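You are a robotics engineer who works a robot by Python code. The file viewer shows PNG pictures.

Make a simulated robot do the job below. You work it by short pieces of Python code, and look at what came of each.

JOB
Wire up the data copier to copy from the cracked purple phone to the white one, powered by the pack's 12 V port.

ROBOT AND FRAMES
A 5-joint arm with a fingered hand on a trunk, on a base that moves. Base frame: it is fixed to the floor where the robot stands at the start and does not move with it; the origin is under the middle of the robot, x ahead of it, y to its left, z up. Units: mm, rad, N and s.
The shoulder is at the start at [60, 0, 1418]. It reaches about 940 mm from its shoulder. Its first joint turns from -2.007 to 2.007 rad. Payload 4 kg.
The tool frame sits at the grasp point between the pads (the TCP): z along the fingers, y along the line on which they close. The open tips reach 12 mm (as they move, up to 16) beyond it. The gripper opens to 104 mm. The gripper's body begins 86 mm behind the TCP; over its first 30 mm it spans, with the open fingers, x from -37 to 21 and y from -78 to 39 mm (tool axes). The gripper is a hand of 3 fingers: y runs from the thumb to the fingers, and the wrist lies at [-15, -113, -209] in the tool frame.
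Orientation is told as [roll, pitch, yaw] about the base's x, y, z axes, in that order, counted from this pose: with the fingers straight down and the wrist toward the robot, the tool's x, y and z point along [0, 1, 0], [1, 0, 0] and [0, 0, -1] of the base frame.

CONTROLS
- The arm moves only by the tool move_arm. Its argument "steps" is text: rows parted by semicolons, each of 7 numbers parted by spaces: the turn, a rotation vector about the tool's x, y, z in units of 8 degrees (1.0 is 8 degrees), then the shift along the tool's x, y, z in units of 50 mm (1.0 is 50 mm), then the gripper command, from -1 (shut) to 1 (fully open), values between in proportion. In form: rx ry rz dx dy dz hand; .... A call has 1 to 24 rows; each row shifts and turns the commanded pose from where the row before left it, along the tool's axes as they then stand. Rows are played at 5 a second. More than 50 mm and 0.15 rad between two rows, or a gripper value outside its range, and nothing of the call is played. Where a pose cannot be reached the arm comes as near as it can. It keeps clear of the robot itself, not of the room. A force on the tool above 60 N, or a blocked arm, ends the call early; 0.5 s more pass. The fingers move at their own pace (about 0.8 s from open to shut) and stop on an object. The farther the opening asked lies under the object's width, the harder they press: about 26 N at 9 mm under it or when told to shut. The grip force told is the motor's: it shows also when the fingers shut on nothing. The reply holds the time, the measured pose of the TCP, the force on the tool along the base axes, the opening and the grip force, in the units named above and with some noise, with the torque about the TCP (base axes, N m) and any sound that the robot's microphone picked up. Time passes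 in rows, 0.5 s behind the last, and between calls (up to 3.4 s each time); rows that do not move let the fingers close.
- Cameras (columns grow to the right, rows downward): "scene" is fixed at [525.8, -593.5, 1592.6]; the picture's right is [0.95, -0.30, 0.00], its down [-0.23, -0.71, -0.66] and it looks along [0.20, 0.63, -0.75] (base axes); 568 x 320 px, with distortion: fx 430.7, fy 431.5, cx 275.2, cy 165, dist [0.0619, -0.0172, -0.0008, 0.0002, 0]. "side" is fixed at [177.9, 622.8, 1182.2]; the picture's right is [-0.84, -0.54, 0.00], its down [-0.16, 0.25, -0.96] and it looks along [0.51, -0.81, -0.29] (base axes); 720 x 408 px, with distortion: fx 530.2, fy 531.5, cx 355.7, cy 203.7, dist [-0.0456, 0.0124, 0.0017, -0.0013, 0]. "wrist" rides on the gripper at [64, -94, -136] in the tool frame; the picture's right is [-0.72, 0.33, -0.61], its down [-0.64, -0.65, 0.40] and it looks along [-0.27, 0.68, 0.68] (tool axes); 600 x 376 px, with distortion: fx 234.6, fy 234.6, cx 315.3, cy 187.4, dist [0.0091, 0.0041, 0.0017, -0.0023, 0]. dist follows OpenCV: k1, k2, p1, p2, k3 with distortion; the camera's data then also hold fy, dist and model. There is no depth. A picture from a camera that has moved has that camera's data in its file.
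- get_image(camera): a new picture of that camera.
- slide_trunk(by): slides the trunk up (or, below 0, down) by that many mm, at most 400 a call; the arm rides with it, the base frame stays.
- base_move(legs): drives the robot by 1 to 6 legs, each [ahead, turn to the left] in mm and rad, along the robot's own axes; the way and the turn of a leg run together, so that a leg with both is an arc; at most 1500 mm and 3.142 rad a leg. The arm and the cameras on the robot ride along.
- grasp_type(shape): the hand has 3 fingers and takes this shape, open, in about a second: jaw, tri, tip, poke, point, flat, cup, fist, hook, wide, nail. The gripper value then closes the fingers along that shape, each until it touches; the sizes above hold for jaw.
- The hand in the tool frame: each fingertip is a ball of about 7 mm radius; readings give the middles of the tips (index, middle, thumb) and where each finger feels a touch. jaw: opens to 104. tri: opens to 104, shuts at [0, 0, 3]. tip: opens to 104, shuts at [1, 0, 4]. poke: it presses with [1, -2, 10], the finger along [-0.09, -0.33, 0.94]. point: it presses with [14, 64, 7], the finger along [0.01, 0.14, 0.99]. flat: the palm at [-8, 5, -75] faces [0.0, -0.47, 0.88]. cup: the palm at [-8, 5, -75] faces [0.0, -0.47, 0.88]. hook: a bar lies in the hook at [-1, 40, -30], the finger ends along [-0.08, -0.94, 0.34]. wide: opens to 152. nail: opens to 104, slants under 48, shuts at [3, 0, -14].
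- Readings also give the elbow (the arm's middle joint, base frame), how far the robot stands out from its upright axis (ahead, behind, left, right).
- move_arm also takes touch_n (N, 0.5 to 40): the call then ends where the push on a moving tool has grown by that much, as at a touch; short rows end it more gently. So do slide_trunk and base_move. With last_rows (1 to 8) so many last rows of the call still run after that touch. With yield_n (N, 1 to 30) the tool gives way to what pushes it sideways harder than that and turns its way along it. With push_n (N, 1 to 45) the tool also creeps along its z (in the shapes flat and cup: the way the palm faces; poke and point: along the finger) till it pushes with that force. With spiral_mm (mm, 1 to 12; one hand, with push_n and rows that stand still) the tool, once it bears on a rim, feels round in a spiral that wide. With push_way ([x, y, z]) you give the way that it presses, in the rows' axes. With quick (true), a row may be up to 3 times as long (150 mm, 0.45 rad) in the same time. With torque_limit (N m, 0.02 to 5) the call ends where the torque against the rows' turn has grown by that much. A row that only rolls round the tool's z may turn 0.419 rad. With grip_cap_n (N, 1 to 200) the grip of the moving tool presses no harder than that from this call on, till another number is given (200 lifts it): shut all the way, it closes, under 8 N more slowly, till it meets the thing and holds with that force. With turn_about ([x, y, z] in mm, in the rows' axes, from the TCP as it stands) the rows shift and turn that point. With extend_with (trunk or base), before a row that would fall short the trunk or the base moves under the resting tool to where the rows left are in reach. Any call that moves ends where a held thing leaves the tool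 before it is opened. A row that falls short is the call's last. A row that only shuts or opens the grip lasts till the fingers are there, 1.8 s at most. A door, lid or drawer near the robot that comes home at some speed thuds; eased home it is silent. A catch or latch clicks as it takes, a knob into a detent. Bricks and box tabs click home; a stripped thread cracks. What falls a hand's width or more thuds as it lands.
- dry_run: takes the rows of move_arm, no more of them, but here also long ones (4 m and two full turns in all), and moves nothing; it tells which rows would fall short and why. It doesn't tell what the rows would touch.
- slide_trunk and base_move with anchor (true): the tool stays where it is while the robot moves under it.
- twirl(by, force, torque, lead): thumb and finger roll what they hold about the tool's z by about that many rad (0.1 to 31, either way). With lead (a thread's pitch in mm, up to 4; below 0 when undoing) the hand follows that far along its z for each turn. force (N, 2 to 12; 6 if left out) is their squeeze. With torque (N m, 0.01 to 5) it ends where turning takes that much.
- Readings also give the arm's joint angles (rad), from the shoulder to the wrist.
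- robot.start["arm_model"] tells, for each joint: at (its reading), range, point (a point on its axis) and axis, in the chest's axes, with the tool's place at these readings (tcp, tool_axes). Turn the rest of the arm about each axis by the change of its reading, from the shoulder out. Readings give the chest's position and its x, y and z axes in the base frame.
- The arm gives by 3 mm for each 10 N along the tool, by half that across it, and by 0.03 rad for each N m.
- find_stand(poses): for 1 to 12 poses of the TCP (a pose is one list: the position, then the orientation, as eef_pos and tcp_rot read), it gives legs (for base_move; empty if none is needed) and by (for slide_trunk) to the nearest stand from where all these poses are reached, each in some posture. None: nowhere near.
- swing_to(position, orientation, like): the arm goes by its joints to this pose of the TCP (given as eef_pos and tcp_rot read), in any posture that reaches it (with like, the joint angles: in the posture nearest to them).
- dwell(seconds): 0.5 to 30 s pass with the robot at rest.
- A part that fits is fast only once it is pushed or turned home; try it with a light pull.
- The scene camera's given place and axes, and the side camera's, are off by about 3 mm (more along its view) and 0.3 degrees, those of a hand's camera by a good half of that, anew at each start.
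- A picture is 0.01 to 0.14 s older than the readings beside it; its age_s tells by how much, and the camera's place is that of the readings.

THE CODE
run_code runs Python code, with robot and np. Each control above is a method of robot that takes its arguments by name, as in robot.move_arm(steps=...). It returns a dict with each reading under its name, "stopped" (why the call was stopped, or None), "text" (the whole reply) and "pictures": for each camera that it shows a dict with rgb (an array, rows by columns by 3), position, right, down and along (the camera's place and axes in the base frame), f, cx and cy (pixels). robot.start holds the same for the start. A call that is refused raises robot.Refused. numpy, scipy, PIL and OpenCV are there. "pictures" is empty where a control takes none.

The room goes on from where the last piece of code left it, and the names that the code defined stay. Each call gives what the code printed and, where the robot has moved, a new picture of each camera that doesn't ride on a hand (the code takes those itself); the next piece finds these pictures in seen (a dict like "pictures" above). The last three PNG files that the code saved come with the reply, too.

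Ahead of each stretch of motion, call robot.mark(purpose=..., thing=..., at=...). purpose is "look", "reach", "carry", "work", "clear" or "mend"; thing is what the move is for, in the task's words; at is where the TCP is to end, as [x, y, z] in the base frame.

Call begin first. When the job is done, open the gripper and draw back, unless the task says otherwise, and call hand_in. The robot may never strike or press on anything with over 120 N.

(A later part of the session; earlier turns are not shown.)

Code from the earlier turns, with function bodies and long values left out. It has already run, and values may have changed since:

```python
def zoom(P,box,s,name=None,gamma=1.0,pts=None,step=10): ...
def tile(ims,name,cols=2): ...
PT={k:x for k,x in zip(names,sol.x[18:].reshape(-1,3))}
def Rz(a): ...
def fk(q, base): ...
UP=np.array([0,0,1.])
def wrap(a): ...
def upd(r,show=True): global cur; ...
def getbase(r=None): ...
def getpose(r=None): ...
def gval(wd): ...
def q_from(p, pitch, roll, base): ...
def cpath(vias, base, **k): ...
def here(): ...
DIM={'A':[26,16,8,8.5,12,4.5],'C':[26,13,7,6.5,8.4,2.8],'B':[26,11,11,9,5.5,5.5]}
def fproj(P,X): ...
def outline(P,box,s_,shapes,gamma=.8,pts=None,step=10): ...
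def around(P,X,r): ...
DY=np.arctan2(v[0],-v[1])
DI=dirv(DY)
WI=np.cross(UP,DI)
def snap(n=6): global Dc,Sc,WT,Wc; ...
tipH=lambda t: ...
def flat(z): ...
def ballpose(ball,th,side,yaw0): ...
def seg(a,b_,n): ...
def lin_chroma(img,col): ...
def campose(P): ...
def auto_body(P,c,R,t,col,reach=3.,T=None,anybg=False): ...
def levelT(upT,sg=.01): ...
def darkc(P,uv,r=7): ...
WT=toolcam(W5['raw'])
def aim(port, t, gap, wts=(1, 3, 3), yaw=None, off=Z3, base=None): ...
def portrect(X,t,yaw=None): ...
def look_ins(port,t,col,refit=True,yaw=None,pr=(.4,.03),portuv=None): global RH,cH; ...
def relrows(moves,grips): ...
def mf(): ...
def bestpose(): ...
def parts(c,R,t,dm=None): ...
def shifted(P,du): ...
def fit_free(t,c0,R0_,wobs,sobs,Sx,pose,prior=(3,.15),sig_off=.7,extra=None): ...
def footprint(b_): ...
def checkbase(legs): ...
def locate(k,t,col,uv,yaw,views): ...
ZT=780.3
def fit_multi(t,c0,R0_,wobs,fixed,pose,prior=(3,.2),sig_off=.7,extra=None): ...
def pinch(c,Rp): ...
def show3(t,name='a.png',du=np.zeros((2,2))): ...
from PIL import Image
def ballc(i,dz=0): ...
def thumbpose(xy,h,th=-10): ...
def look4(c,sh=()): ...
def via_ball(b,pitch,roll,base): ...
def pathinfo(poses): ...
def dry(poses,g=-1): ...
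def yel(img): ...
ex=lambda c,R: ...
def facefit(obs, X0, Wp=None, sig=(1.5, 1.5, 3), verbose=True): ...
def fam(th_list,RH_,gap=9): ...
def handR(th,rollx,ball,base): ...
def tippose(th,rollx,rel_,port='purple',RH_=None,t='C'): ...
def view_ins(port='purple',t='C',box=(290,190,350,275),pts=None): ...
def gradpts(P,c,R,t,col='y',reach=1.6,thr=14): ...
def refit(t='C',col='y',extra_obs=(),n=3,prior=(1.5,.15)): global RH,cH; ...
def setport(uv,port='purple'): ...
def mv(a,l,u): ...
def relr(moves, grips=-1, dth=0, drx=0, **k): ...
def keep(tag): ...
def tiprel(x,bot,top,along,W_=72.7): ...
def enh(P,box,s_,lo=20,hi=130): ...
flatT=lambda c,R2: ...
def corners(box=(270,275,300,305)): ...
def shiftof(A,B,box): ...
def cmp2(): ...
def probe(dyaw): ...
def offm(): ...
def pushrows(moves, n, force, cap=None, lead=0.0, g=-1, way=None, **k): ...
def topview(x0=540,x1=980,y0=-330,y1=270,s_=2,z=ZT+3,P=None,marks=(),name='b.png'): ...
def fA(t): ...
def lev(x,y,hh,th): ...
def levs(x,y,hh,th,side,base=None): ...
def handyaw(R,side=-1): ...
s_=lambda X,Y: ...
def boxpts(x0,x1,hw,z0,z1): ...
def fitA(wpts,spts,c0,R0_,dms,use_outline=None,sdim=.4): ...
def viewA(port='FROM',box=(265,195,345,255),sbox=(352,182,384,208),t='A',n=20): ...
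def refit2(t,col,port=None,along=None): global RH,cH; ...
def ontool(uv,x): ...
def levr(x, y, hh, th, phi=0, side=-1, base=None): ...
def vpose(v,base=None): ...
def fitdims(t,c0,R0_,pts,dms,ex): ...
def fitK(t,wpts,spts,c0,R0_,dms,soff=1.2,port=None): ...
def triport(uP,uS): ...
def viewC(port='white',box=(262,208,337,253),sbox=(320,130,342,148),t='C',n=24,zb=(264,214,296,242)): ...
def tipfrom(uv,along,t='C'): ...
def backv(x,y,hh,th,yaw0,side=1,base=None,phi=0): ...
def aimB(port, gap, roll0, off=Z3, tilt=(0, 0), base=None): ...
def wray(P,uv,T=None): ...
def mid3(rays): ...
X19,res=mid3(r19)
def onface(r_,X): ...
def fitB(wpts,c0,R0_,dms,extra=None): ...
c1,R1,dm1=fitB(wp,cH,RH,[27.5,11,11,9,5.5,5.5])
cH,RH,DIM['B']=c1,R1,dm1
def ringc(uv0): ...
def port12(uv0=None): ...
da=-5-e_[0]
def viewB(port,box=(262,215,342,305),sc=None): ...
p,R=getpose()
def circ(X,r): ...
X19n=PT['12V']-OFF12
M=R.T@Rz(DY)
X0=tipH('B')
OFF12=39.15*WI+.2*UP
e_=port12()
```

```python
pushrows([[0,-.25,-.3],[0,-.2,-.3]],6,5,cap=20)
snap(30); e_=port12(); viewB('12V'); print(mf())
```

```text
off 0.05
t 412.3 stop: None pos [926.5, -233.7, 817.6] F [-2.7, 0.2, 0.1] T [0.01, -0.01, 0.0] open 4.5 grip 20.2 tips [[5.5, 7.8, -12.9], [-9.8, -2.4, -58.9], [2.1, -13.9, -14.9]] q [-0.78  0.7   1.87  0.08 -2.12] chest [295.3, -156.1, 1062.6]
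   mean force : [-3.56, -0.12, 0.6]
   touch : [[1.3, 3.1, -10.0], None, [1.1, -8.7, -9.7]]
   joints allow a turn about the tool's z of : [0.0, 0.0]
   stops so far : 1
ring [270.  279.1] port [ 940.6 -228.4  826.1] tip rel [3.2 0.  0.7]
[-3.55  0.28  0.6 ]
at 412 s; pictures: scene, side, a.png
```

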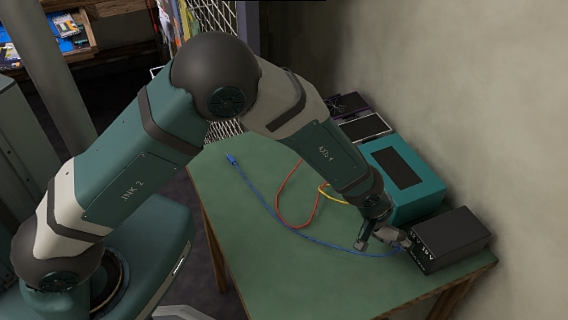

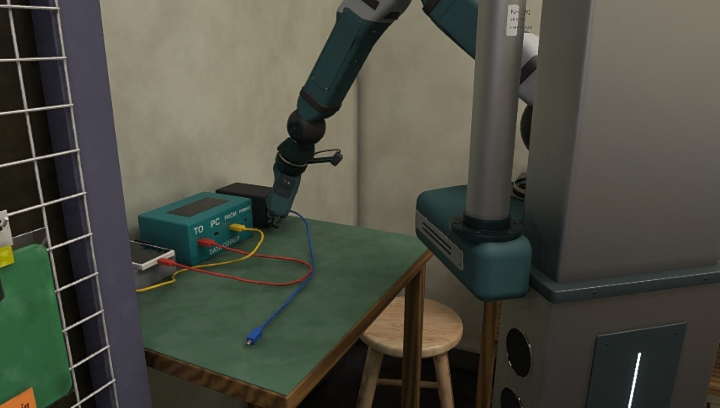

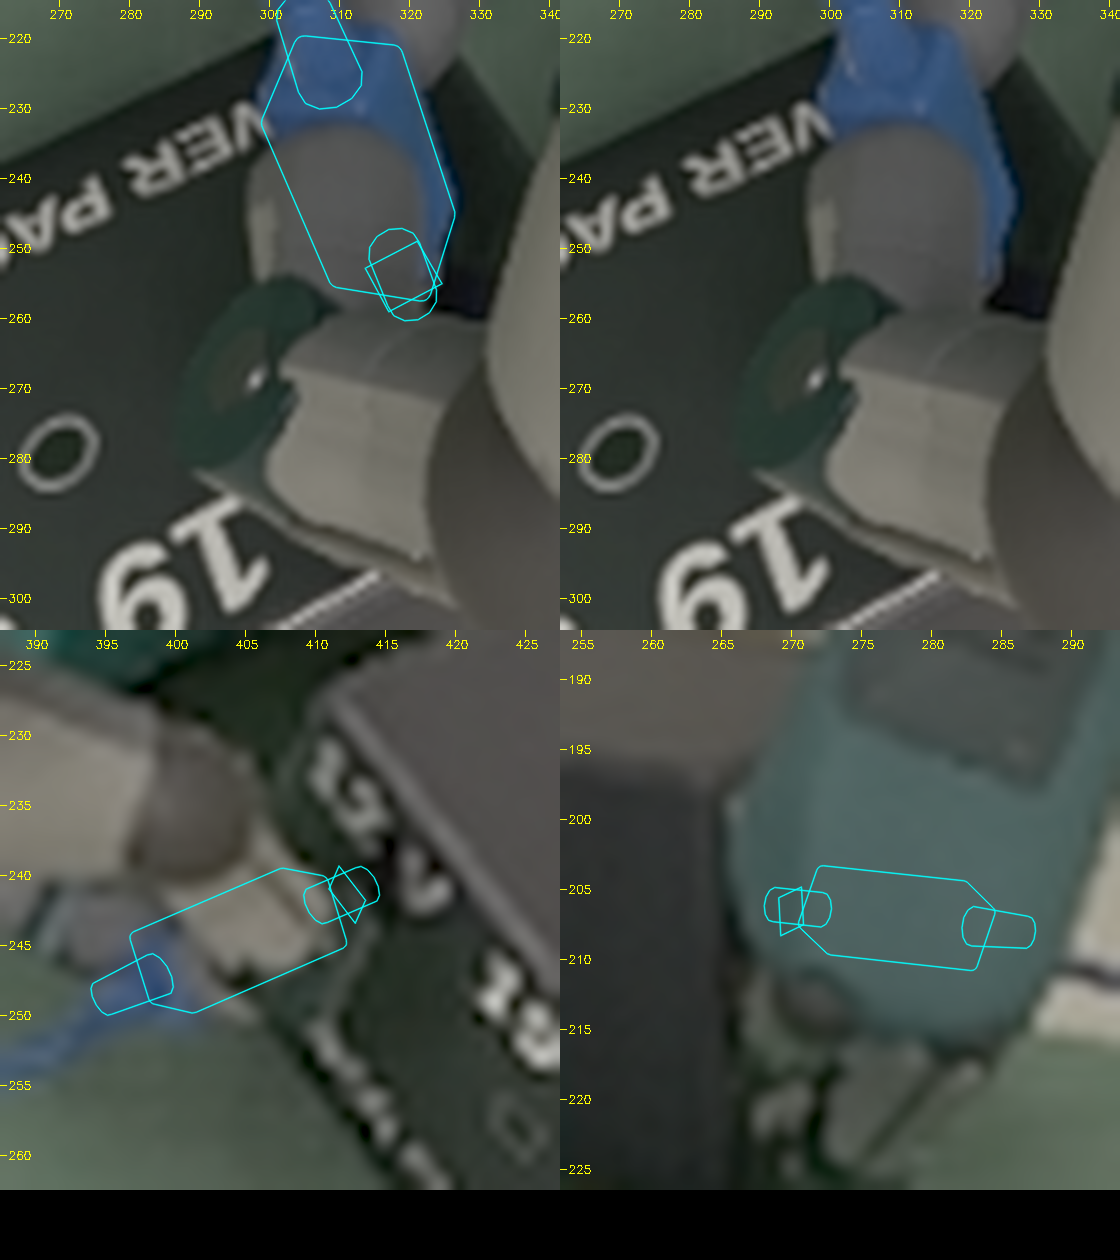

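```python
tile([zoom(WT,(288,200,338,260),14,gamma=.6,step=2),enh(WT,(288,200,338,260),14,10,110)],'a.png',2)
tile([enh(Sc,(388,232,424,260),20,15,120)],'b.png',1)
```

```text
at 412 s; pictures: a.png, b.png
```

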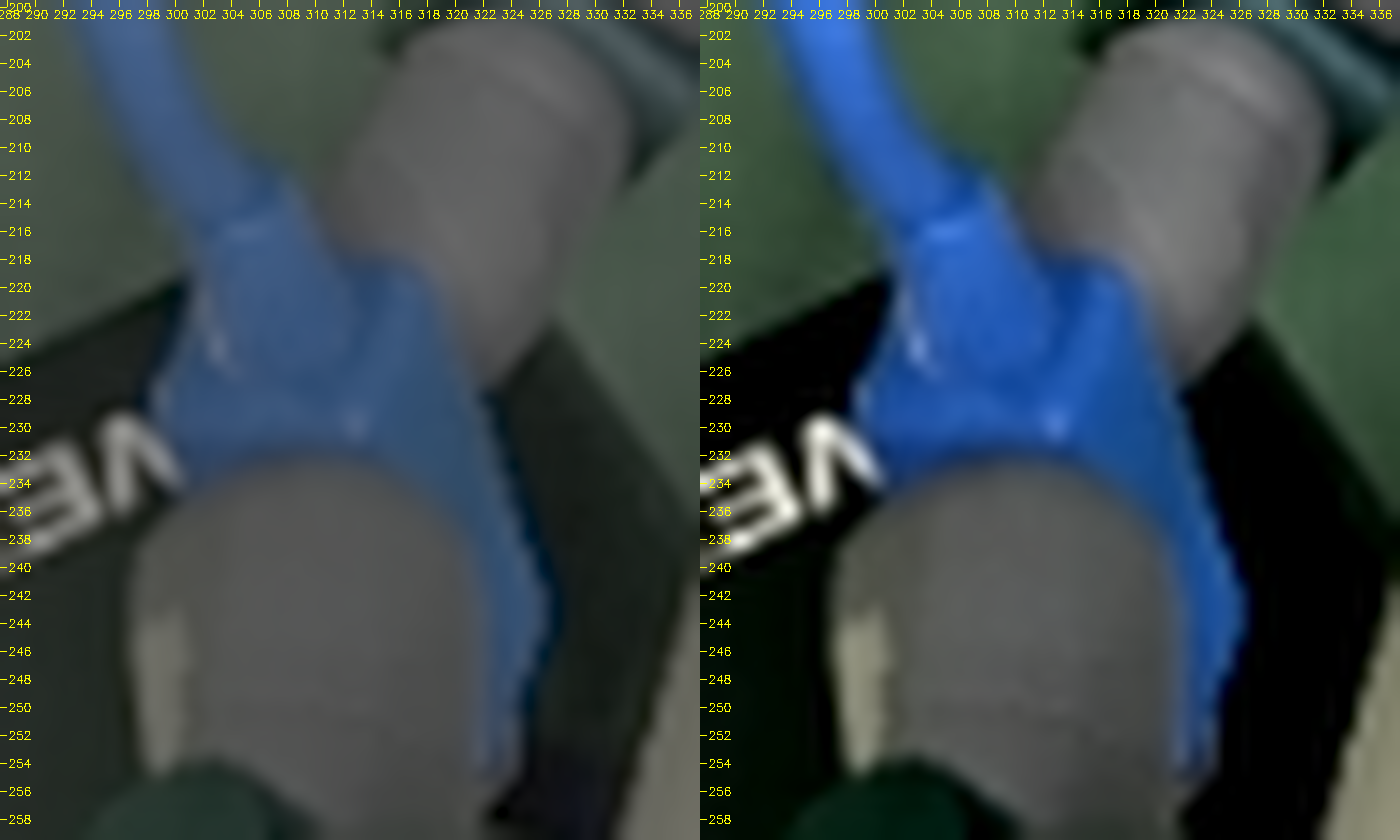

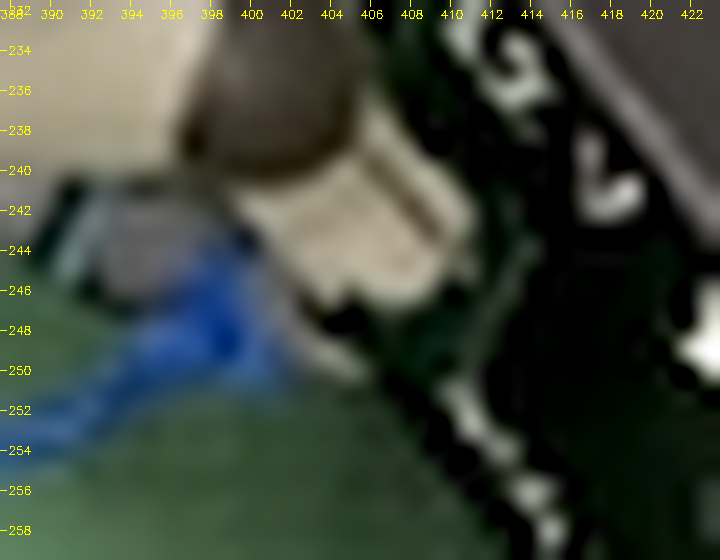

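```python
wp={'rTL':(317.8,217.8),'rTR':(313.3,230.3),'rBR':(297.8,228.5),'bTL':(326.9,242.0),'bTR':(322.5,255.5),'s0':(307.6,221.5),'s1':(304.5,213.5)}
c2,R2,dm2=fitB(wp,cH,RH,DIM['B']); p,R=getpose(); tp2=c2+R2@[dm2[0]/2+9,0,0]
print('tip rel',(Rz(DY).T@(p+R@tp2-PT['12V'])).round(1),'px',fproj(WT,tp2[None]),fproj(WT,((PT['12V']-p)@R)[None]),'shift in hand',(Rz(DY).T@R@(c2-cH)).round(1))
```

```text
ypr(port) [  1.7   0.9 -47.3] sd [0.4 0.6 0.8] [1.6 1.  1.4] dims [28.5 11.2 11.2  9.   5.5  5.5] pinch [-5.3  0.1  0.5] rms 0.67
tip rel [ 2.7  1.  -0.8] px [[320.51 254.59]] [[319.04 253.84]] shift in hand [-0.8  0.8 -1.9]
at 412 s; pictures: none, as the robot has not moved
```

```python
cH,RH=c2,R2
pushrows([[0,0,0]],6,12,cap=26)
snap(30); e_=port12(); viewB('12V'); print(mf())
```

```text
off 0.0
t 414.1 stop: None pos [929.8, -232.0, 816.5] F [-8.8, 1.4, -0.1] T [-0.03, -0.07, 0.05] open 4.5 grip 26.2 tips [[4.1, 7.8, -13.0], [-9.8, -2.4, -58.9], [3.9, -14.2, -14.9]] q [-0.78  0.71  1.85  0.09 -2.12] chest [294.8, -156.3, 1062.8]
   mean force : [-8.84, 0.34, -0.63]
   touch : [[1.4, 2.7, -9.3], None, [2.1, -8.7, -10.5]]
   joints allow a turn about the tool's z of : [0.0, 0.0]
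   stops so far : 1
ring [267.6 277.6] port [ 940.5 -227.8  825.5] tip rel [ 6.   1.6 -1.3]
[-8.75  1.32 -0.63]
at 414 s; pictures: scene, side, a.png
```

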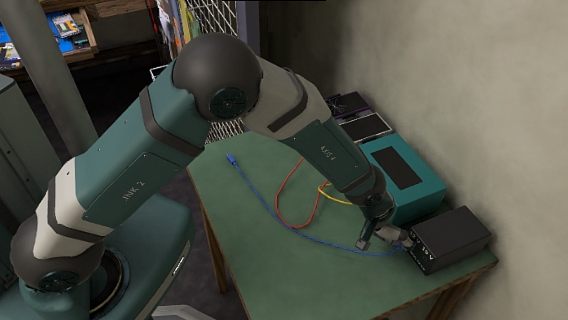

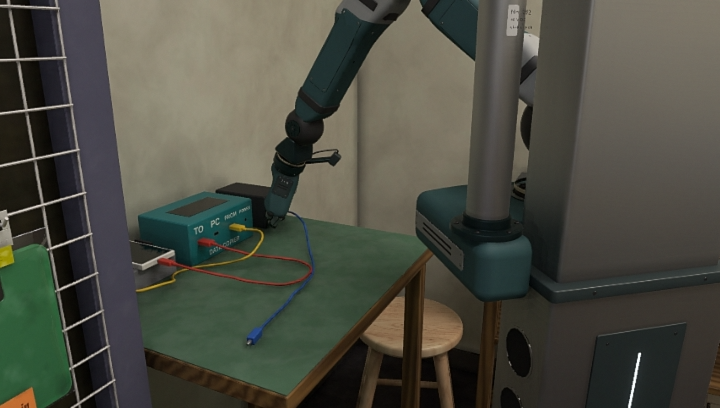

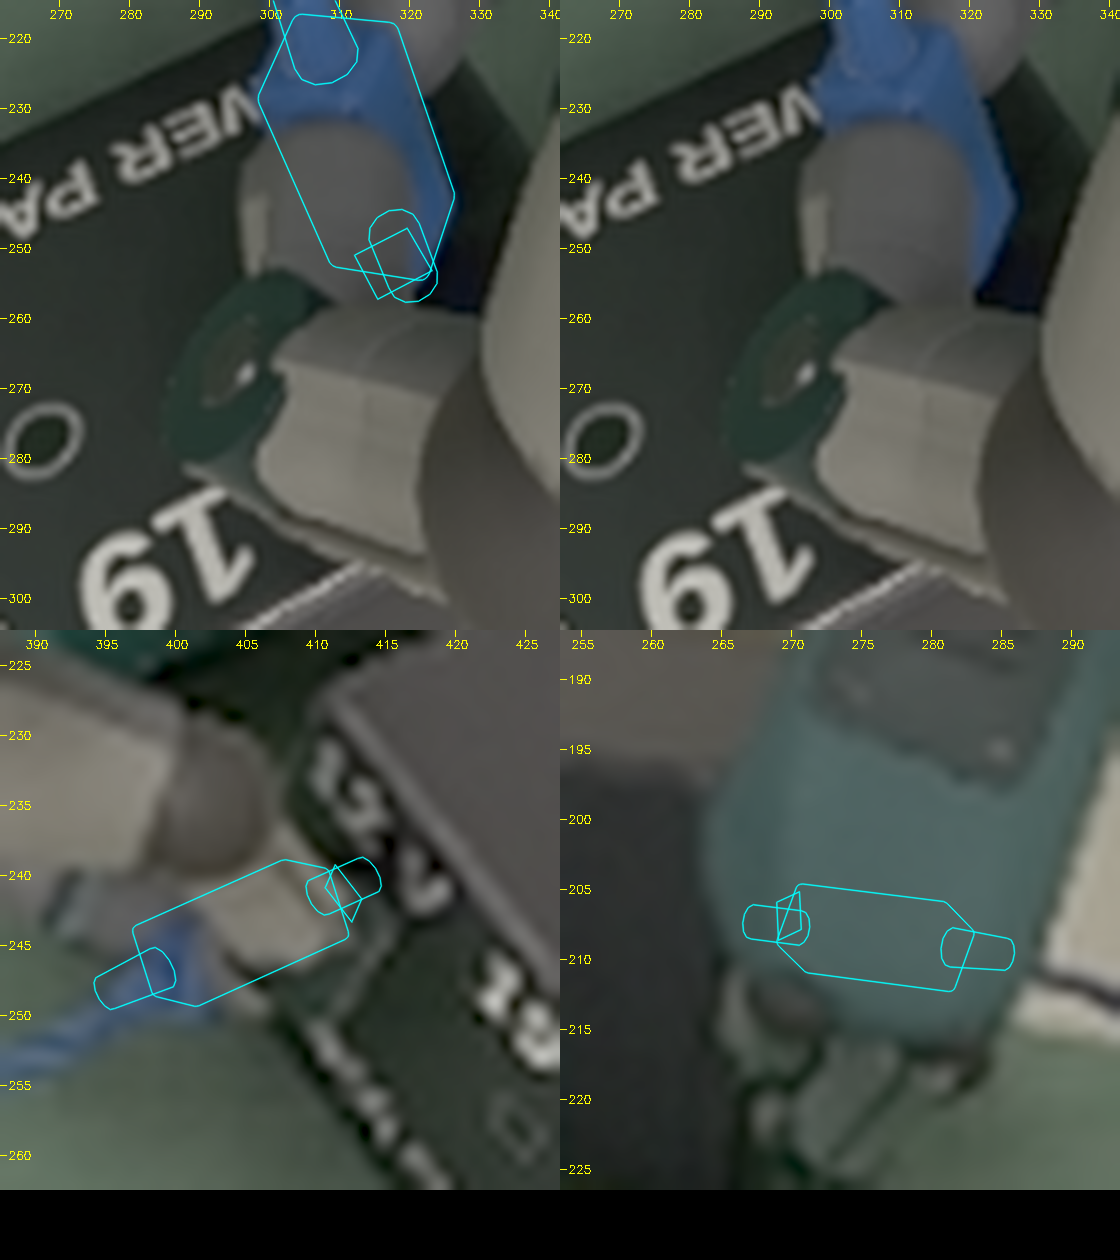

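```python
pushrows([[0,0,0]],5,16,cap=28)
snap(30); e_=port12(); viewB('12V',box=(255,212,335,302)); print(mf())
```

```text
off 0.09
t 415.6 stop: None pos [933.9, -232.2, 817.6] F [-16.0, -1.0, 0.8] T [-0.01, -0.07, 0.08] open 4.7 grip 26.3 tips [[4.1, 7.8, -13.0], [-9.8, -2.4, -58.9], [3.9, -14.2, -14.9]] q [-0.78  0.71  1.83  0.11 -2.11] chest [294.5, -157.0, 1062.1]
   mean force : [-12.68, 1.11, 0.77]
   touch : [[1.3, 3.3, -9.1], None, [2.3, -9.1, -9.8]]
   joints allow a turn about the tool's z of : [0.0, 0.0]
   heard : snap
   stops so far : 1
ring [265.  274.9] port [ 940.6 -228.9  826.5] tip rel [10.   2.1 -1.3]
[-12.48   2.52   0.77]
at 416 s; pictures: scene, side, a.png
```

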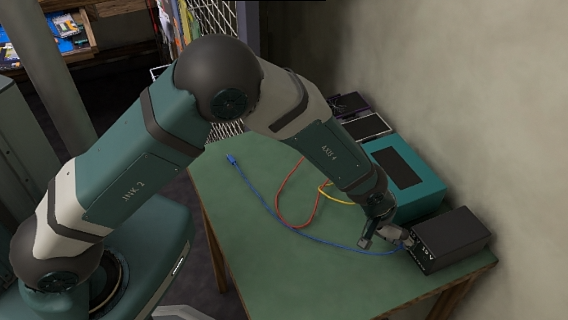

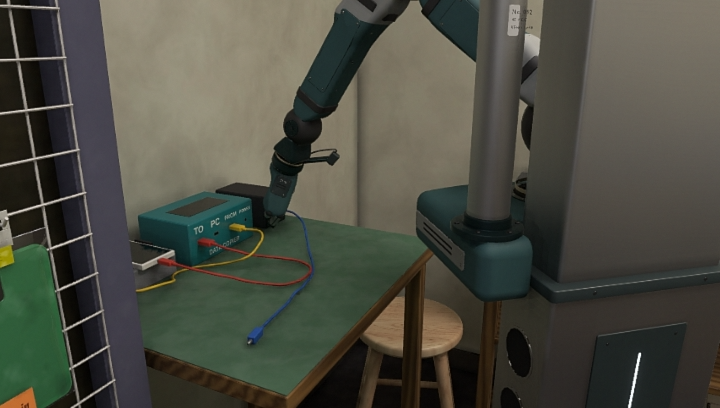

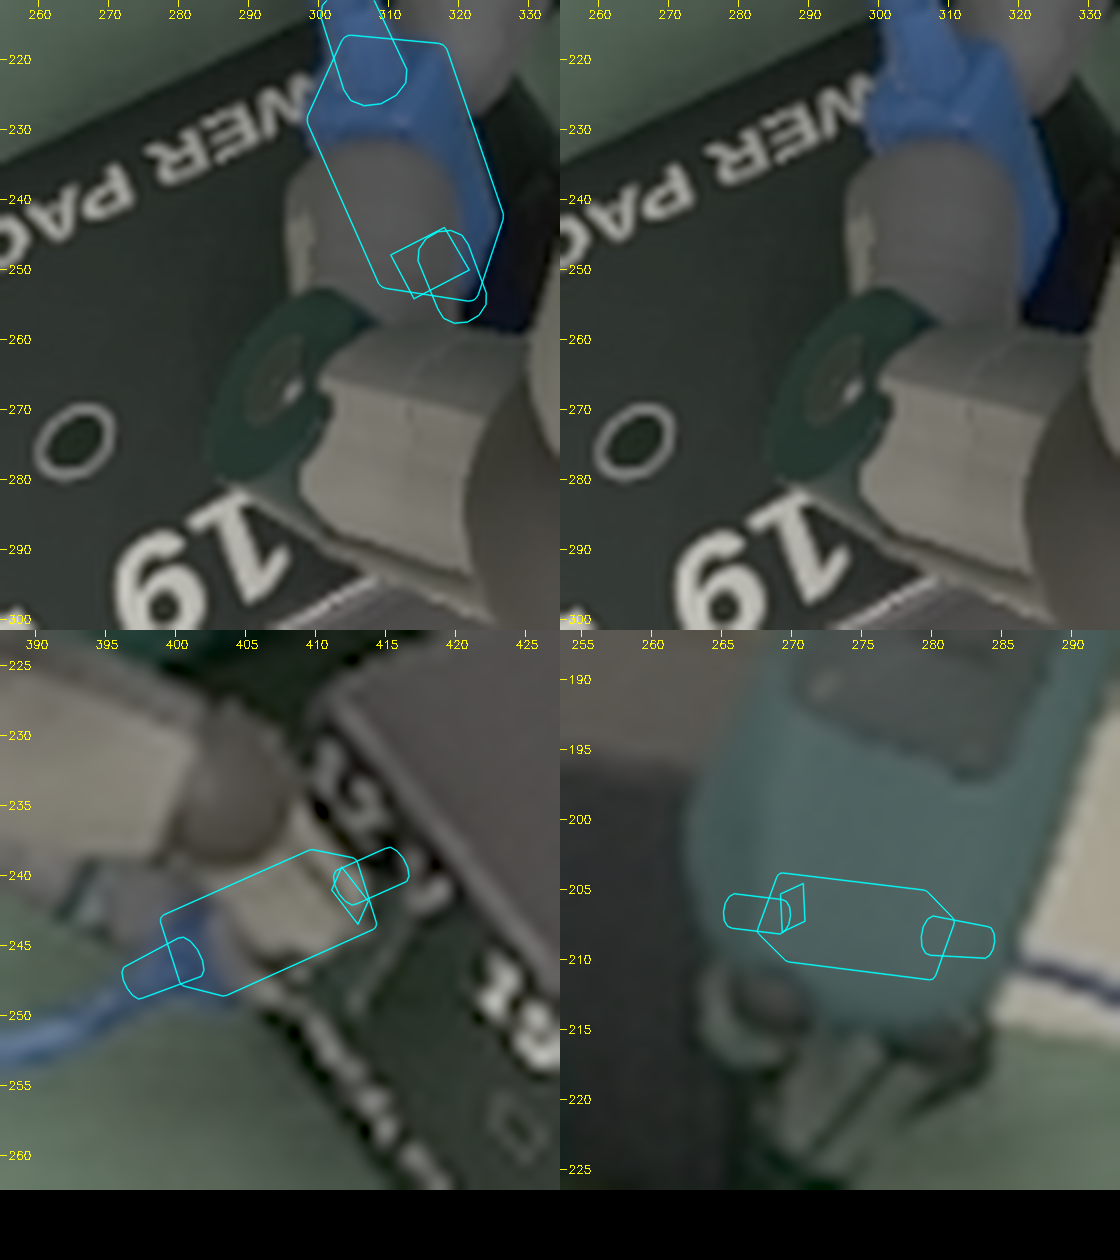

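```python
pushrows([[-2.5,0,0],[-2.5,0,0],[-2,0,0],[-1.3,0,0]],3,None,cap=14)
snap(20); e_=port12(); viewB('12V',box=(255,212,335,302)); print(mf(),Rz(DY).T@np.array(cur['contact_force']))
```

```text
off 0.09
t 417.4 stop: None pos [932.0, -234.0, 818.3] F [-0.2, -0.2, 1.7] T [0.03, -0.03, -0.04] open 4.0 grip 13.7 tips [[5.2, 8.2, -13.3], [-9.8, -2.4, -58.9], [1.8, -13.8, -14.9]] q [-0.78  0.7   1.85  0.09 -2.12] chest [295.5, -155.4, 1063.0]
   mean force : [-1.18, -0.86, 1.17]
   touch : [[2.7, 3.2, -10.5], None, [-0.8, -9.4, -9.4]]
   joints allow a turn about the tool's z of : [0.0, 0.0]
   stops so far : 1
ring [267.9 275.3] port [ 940.6 -229.1  827.1] tip rel [ 7.9  0.7 -1.1]
[-1.27 -0.72  1.17] [-0.22 -0.18  1.7 ]
at 417 s; pictures: scene, side, a.png
```

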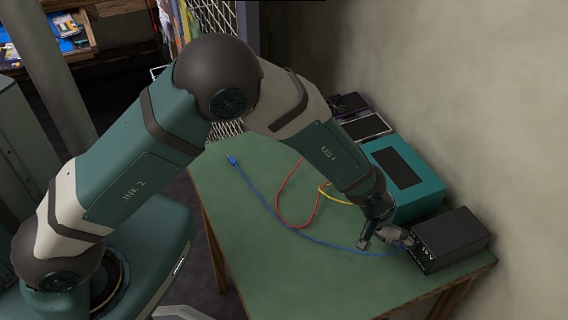

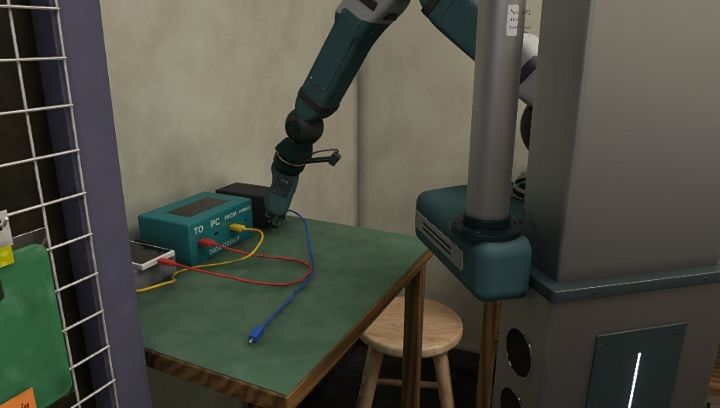

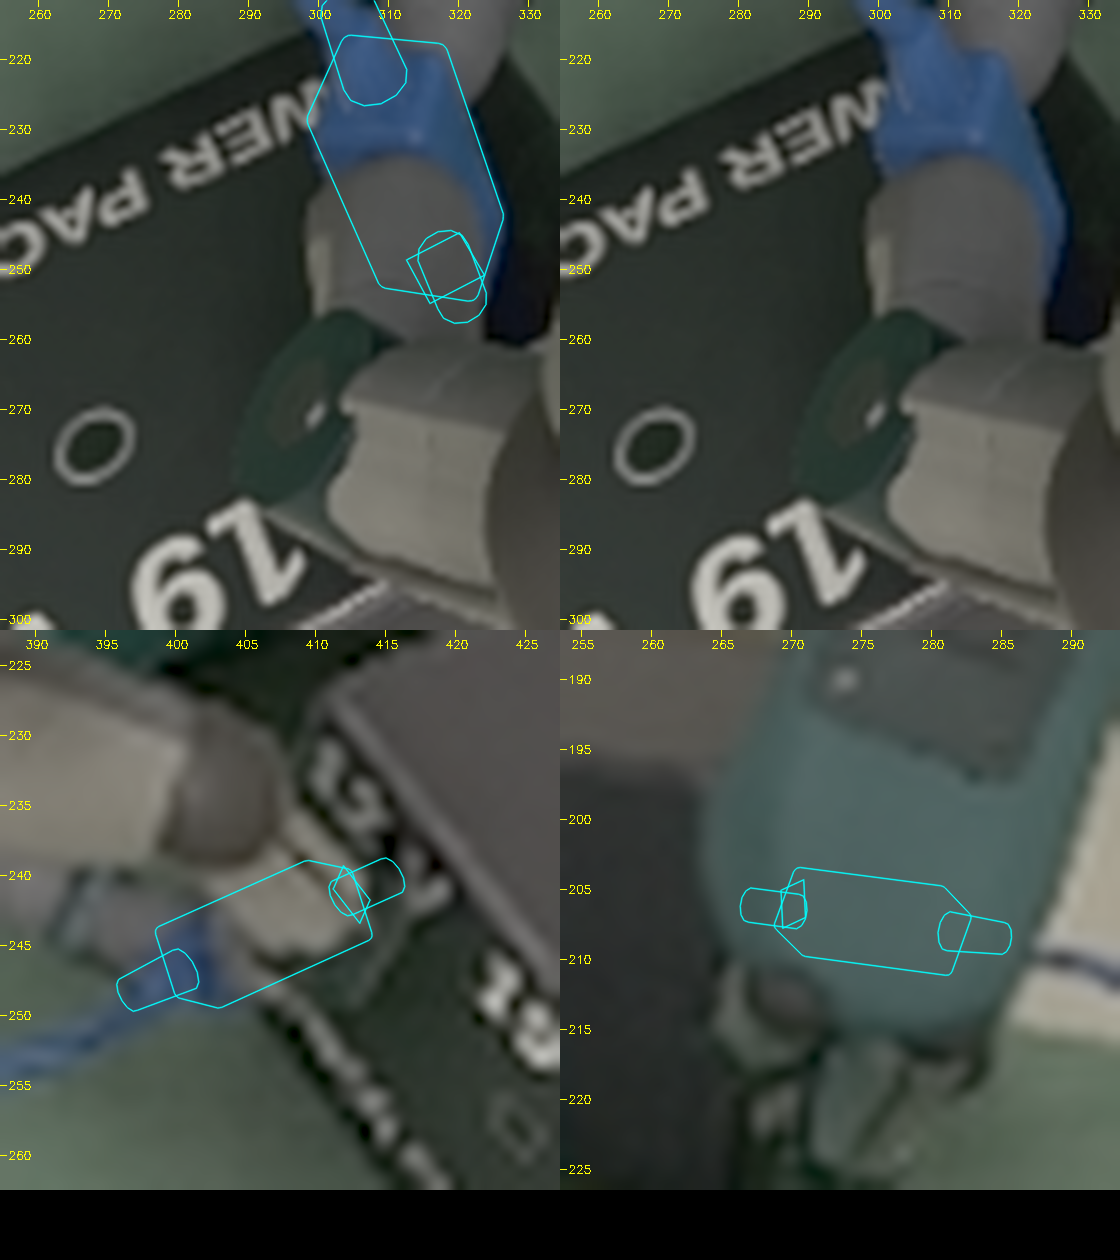

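```python
pushrows([[-1,0,.2],[-1,0,.2]],4,None)
snap(20); e_=port12(); viewB('12V',box=(255,212,335,302)); print(mf(),Rz(DY).T@np.array(cur['contact_force']))
```

```text
off -0.05
t 419.1 stop: None pos [930.1, -234.4, 817.0] F [2.4, 1.7, 0.7] T [-0.03, 0.04, 0.0] open 6.4 grip 11.9 tips [[4.7, 6.8, -13.0], [-9.8, -2.4, -58.9], [0.1, -14.9, -15.2]] q [-0.78  0.7   1.85  0.09 -2.12] chest [295.9, -155.2, 1063.0]
   mean force : [2.04, 0.98, -0.12]
   touch : [[0.2, 2.0, -9.9], None, [-0.2, -9.7, -11.9]]
   joints allow a turn about the tool's z of : [0.0, 0.0]
   stops so far : 1
ring [269.  277.5] port [ 940.7 -229.3  826.4] tip rel [ 6.   0.7 -1.7]
[ 2.14  0.75 -0.12] [2.57 1.42 0.7 ]
at 419 s; pictures: scene, side, a.png
```

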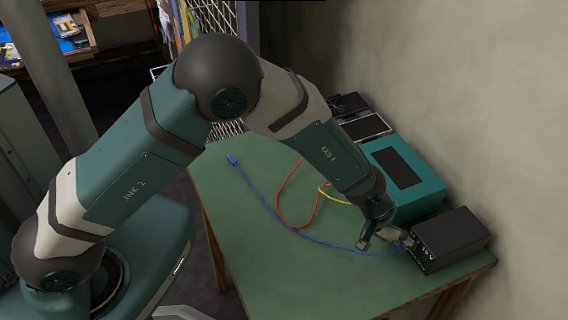

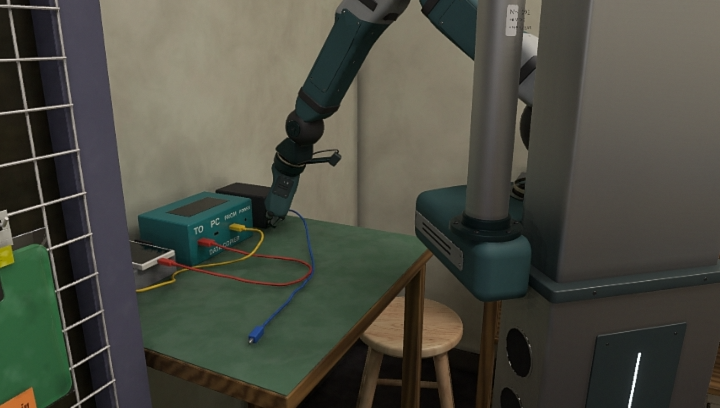

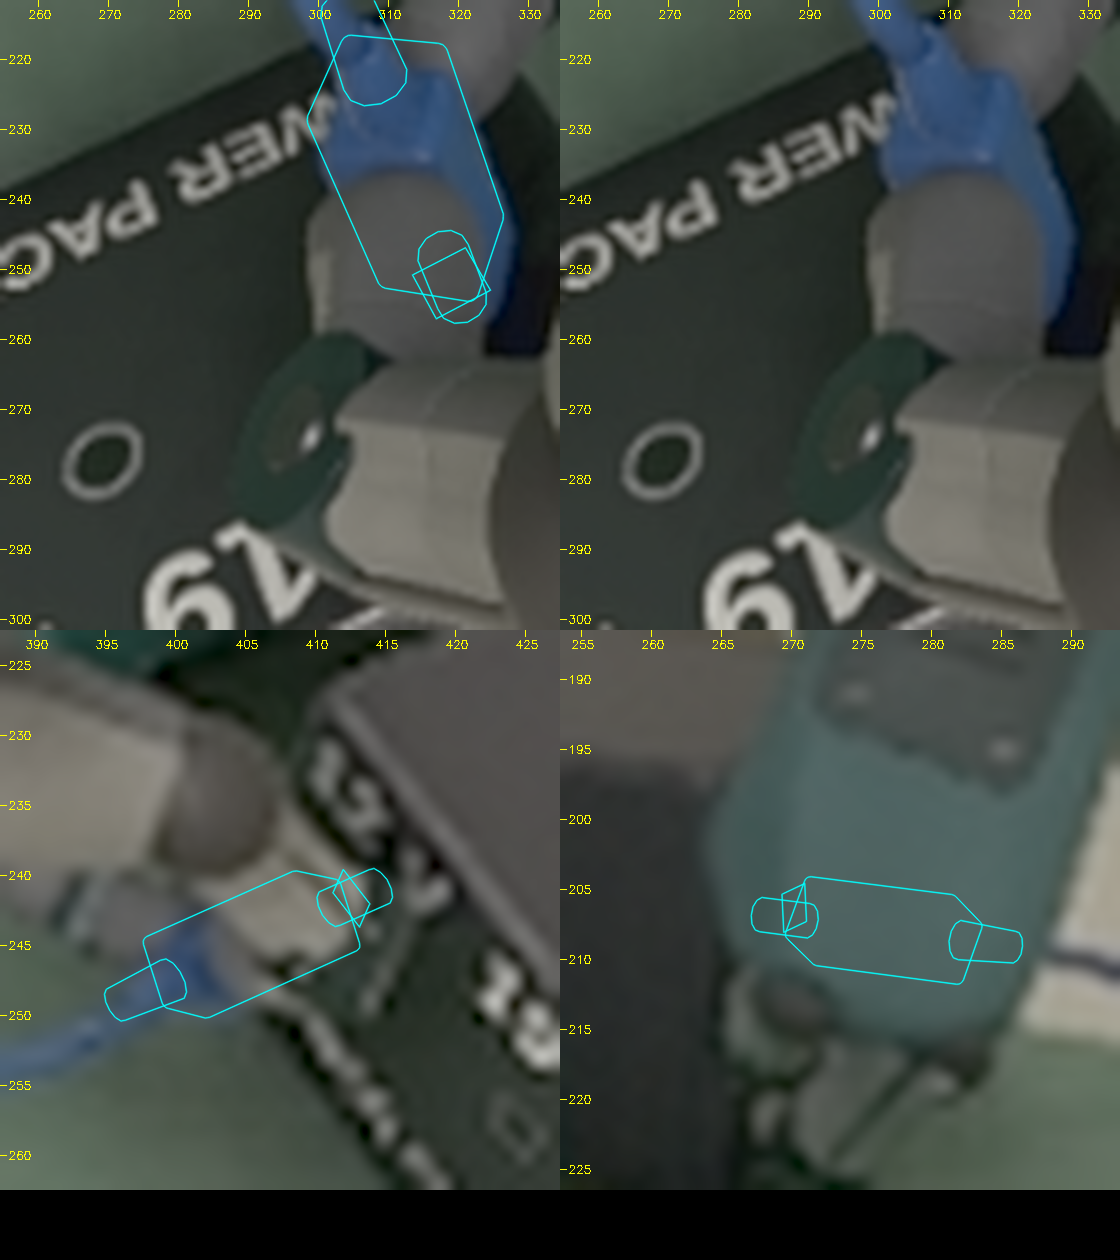

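```python
p,R=getpose(); u_=Rz(DY).T@R@RH[:,2]; print(u_)
robot.mark(purpose='clear',thing='blue power lead, first barrel plug',at=(p-22*DI+20*Rz(DY)@u_+8*UP).round().tolist())
pushrows([[.8,0,0],[0,0,.5],np.r_[-1.5,0,0]+1.5*u_,np.r_[-4,0,0]+7*u_,np.r_[-8,0,1]+9*u_,np.r_[-10,0,8]+3*u_],1,None,g=[gval(19),gval(25),gval(25),gval(25),gval(25),gval(25),gval(25)])
snap(16); cB,yawB=locate('b1','B','b',(231.5,159.5),102,[Sc,Dc]); Rb=Rz(yawB)
zoom(WT,(230,190,370,340),6,'c.png',gamma=.55,step=10); topview()
base=getbase(); bt=cB+Rb@[-6,0,0]; h=here()
for th in(30,36,40):
    v1=levr(bt[0],bt[1],8.7+14,th,1); q_=q_from(*v1,base); print(th,q_,handyaw(fk(q_,base)[1]),fk(q_,base)[2][3].round())
    poses,Q=cpath([h,via_ball([800,-130,ZT+110],-1.15,-1.0,base),via_ball([690,60,ZT+70],-.9,.4,base),v1],base,vmax=44,wmax=.148); print(len(poses)); dry(poses[:23]+[(poses[-1][0]-[0,0,15],poses[-1][1])]) if len(poses)<24 else dry(poses[::2]+[poses[-1],(poses[-1][0]-[0,0,15],poses[-1][1])])
```

```text
[-0.01  0.74  0.68]
off 0.05
t 421.3 stop: None pos [907.4, -220.4, 841.4] F [0.5, -0.5, 0.6] T [0.01, 0.01, 0.01] open 25.5 grip 0.1 tips [[1.6, 20.2, -13.7], [-8.7, -3.6, -46.3], [2.2, -20.5, -14.9]] q [-0.81  0.6   1.96  0.09 -2.12] chest [295.9, -155.3, 1063.0]
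   joints allow a turn about the tool's z of : [0.0, 0.0]
   stops so far : 1
fit [ 1.75 -0.1   0.11] [ 0.01 -0.04  6.56] sd [0.28 0.43 0.14] [0.17 0.17 1.29] rms 0.9
fit [ 0.11 -0.09  0.01] [-0.01 -0.01 -0.12] sd [0.29 0.42 0.14] [0.17 0.17 1.26] rms 0.96
fit [ 0.01 -0.03 -0.  ] [-0.   -0.   -0.05] sd [0.29 0.42 0.14] [0.17 0.17 1.26] rms 0.97
b1 [650.06 137.2  785.96] 108.38478421668219 [17, 29]
30 [-1.52  0.64  2.43 -0.75  0.75] 99.48318474059093 [556.   2. 961.]
18
dry ok
36 [-1.52  0.68  2.45 -0.88  0.87] 95.00115664953152 [548.  -6. 948.]
19
dry ok
40 [-1.52  0.72  2.46 -0.96  0.93] 92.44709020875942 [542. -11. 939.]
19
dry ok
at 421 s; pictures: scene, side, a.png, c.png, b.png
```

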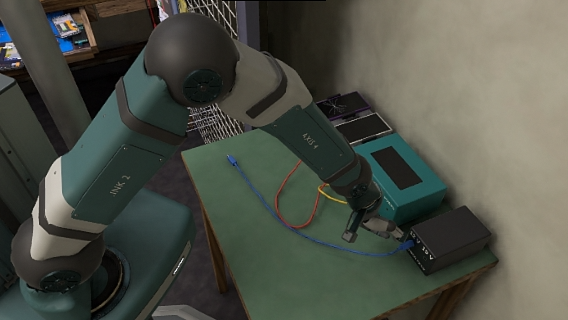

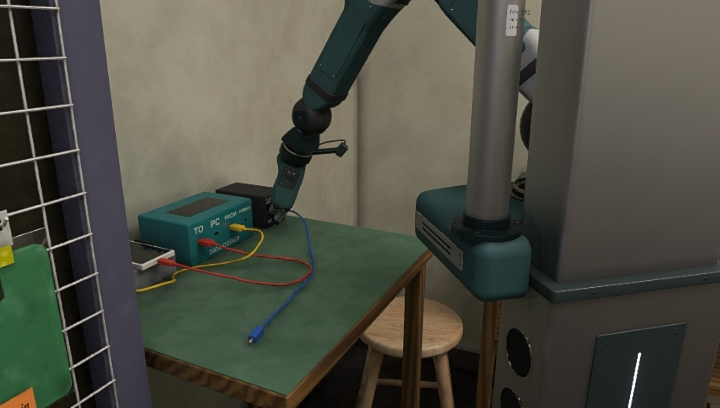

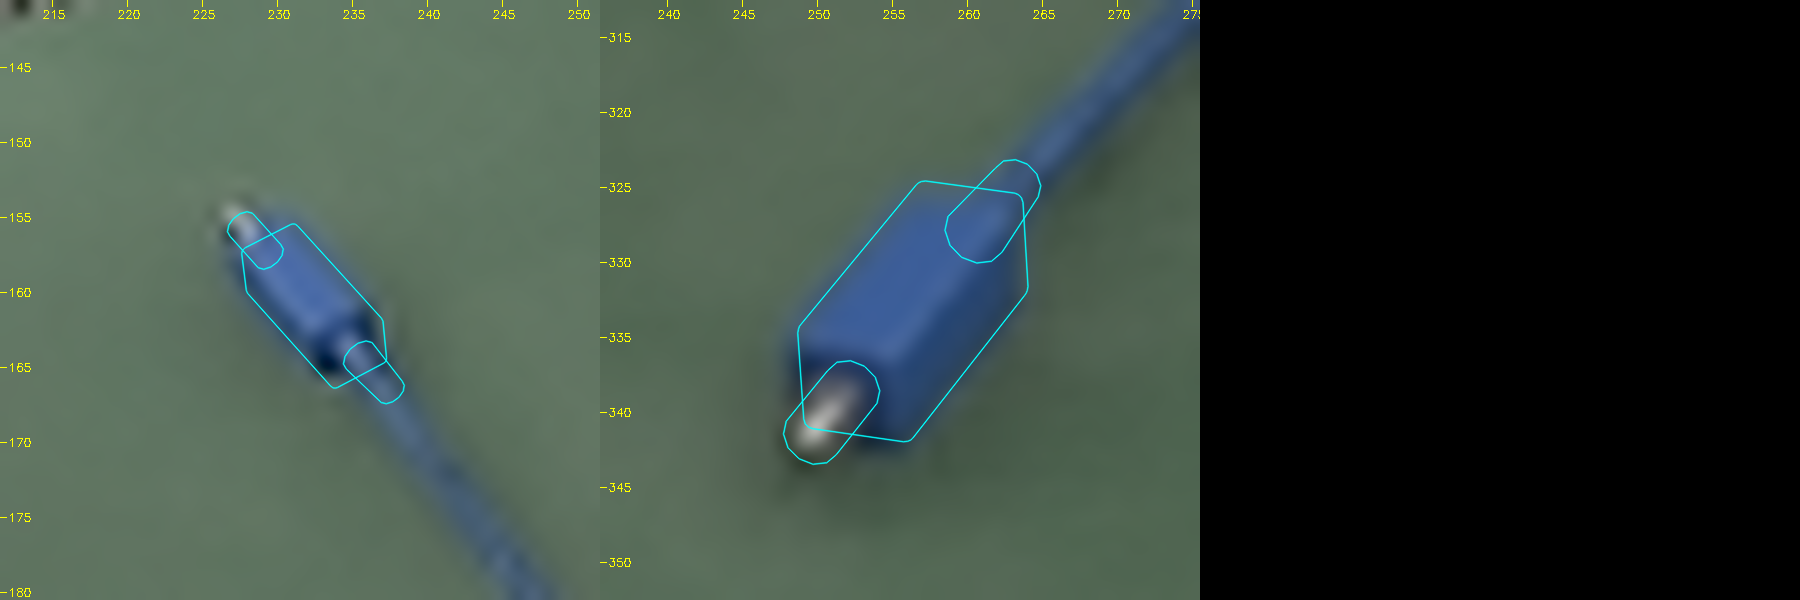

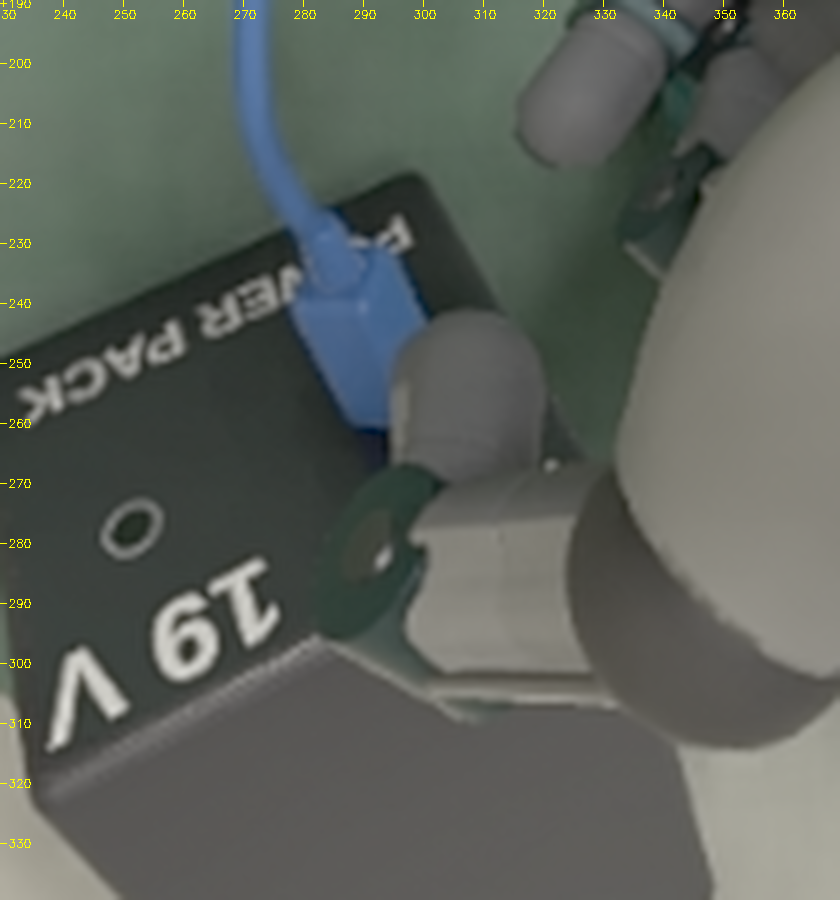

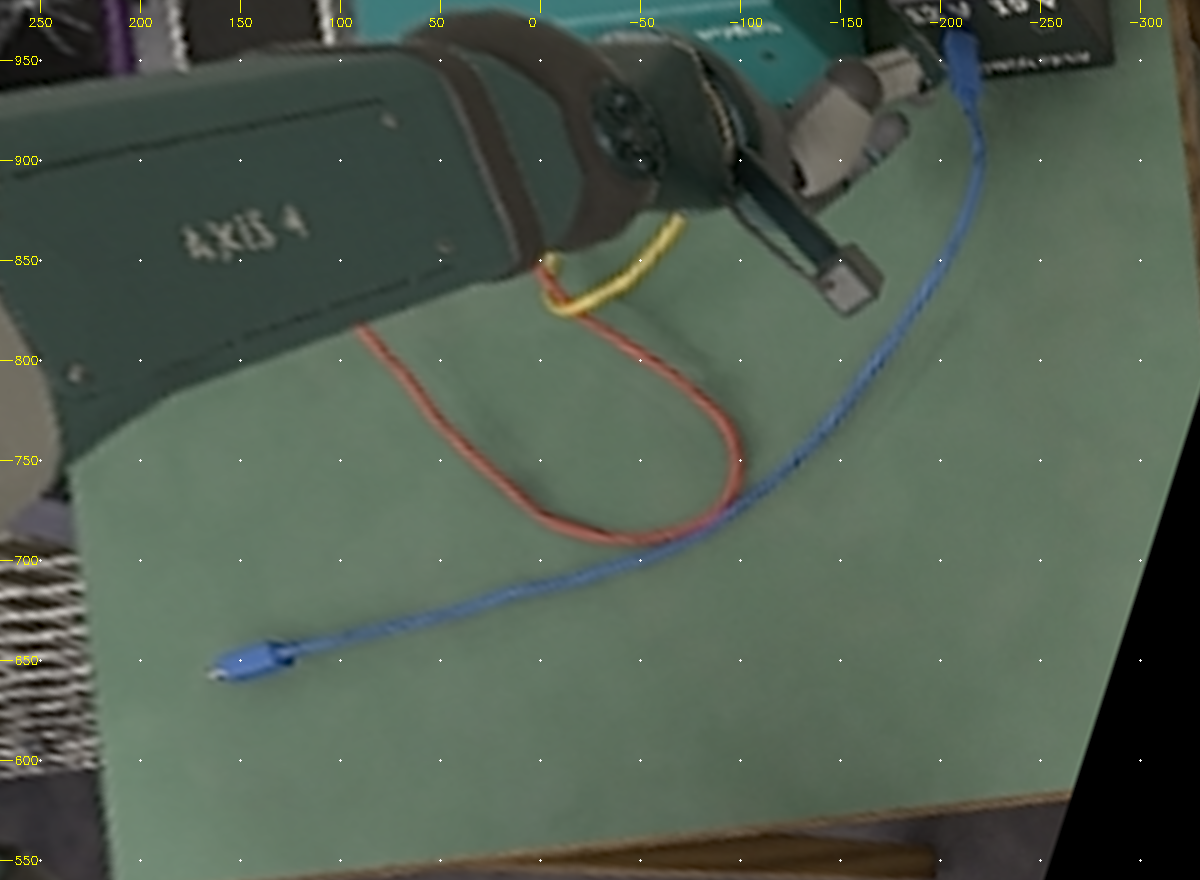

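```python
snap(4); topview()
Image.fromarray(np.clip(Sc['f32'],0,255).astype(np.uint8)).resize((1136,640),Image.BICUBIC).save('a.png')
Image.fromarray(np.clip(Dc['f32'],0,255).astype(np.uint8)).resize((1440,816),Image.BICUBIC).save('c.png')
```

```text
at 421 s; pictures: b.png, a.png, c.png
```

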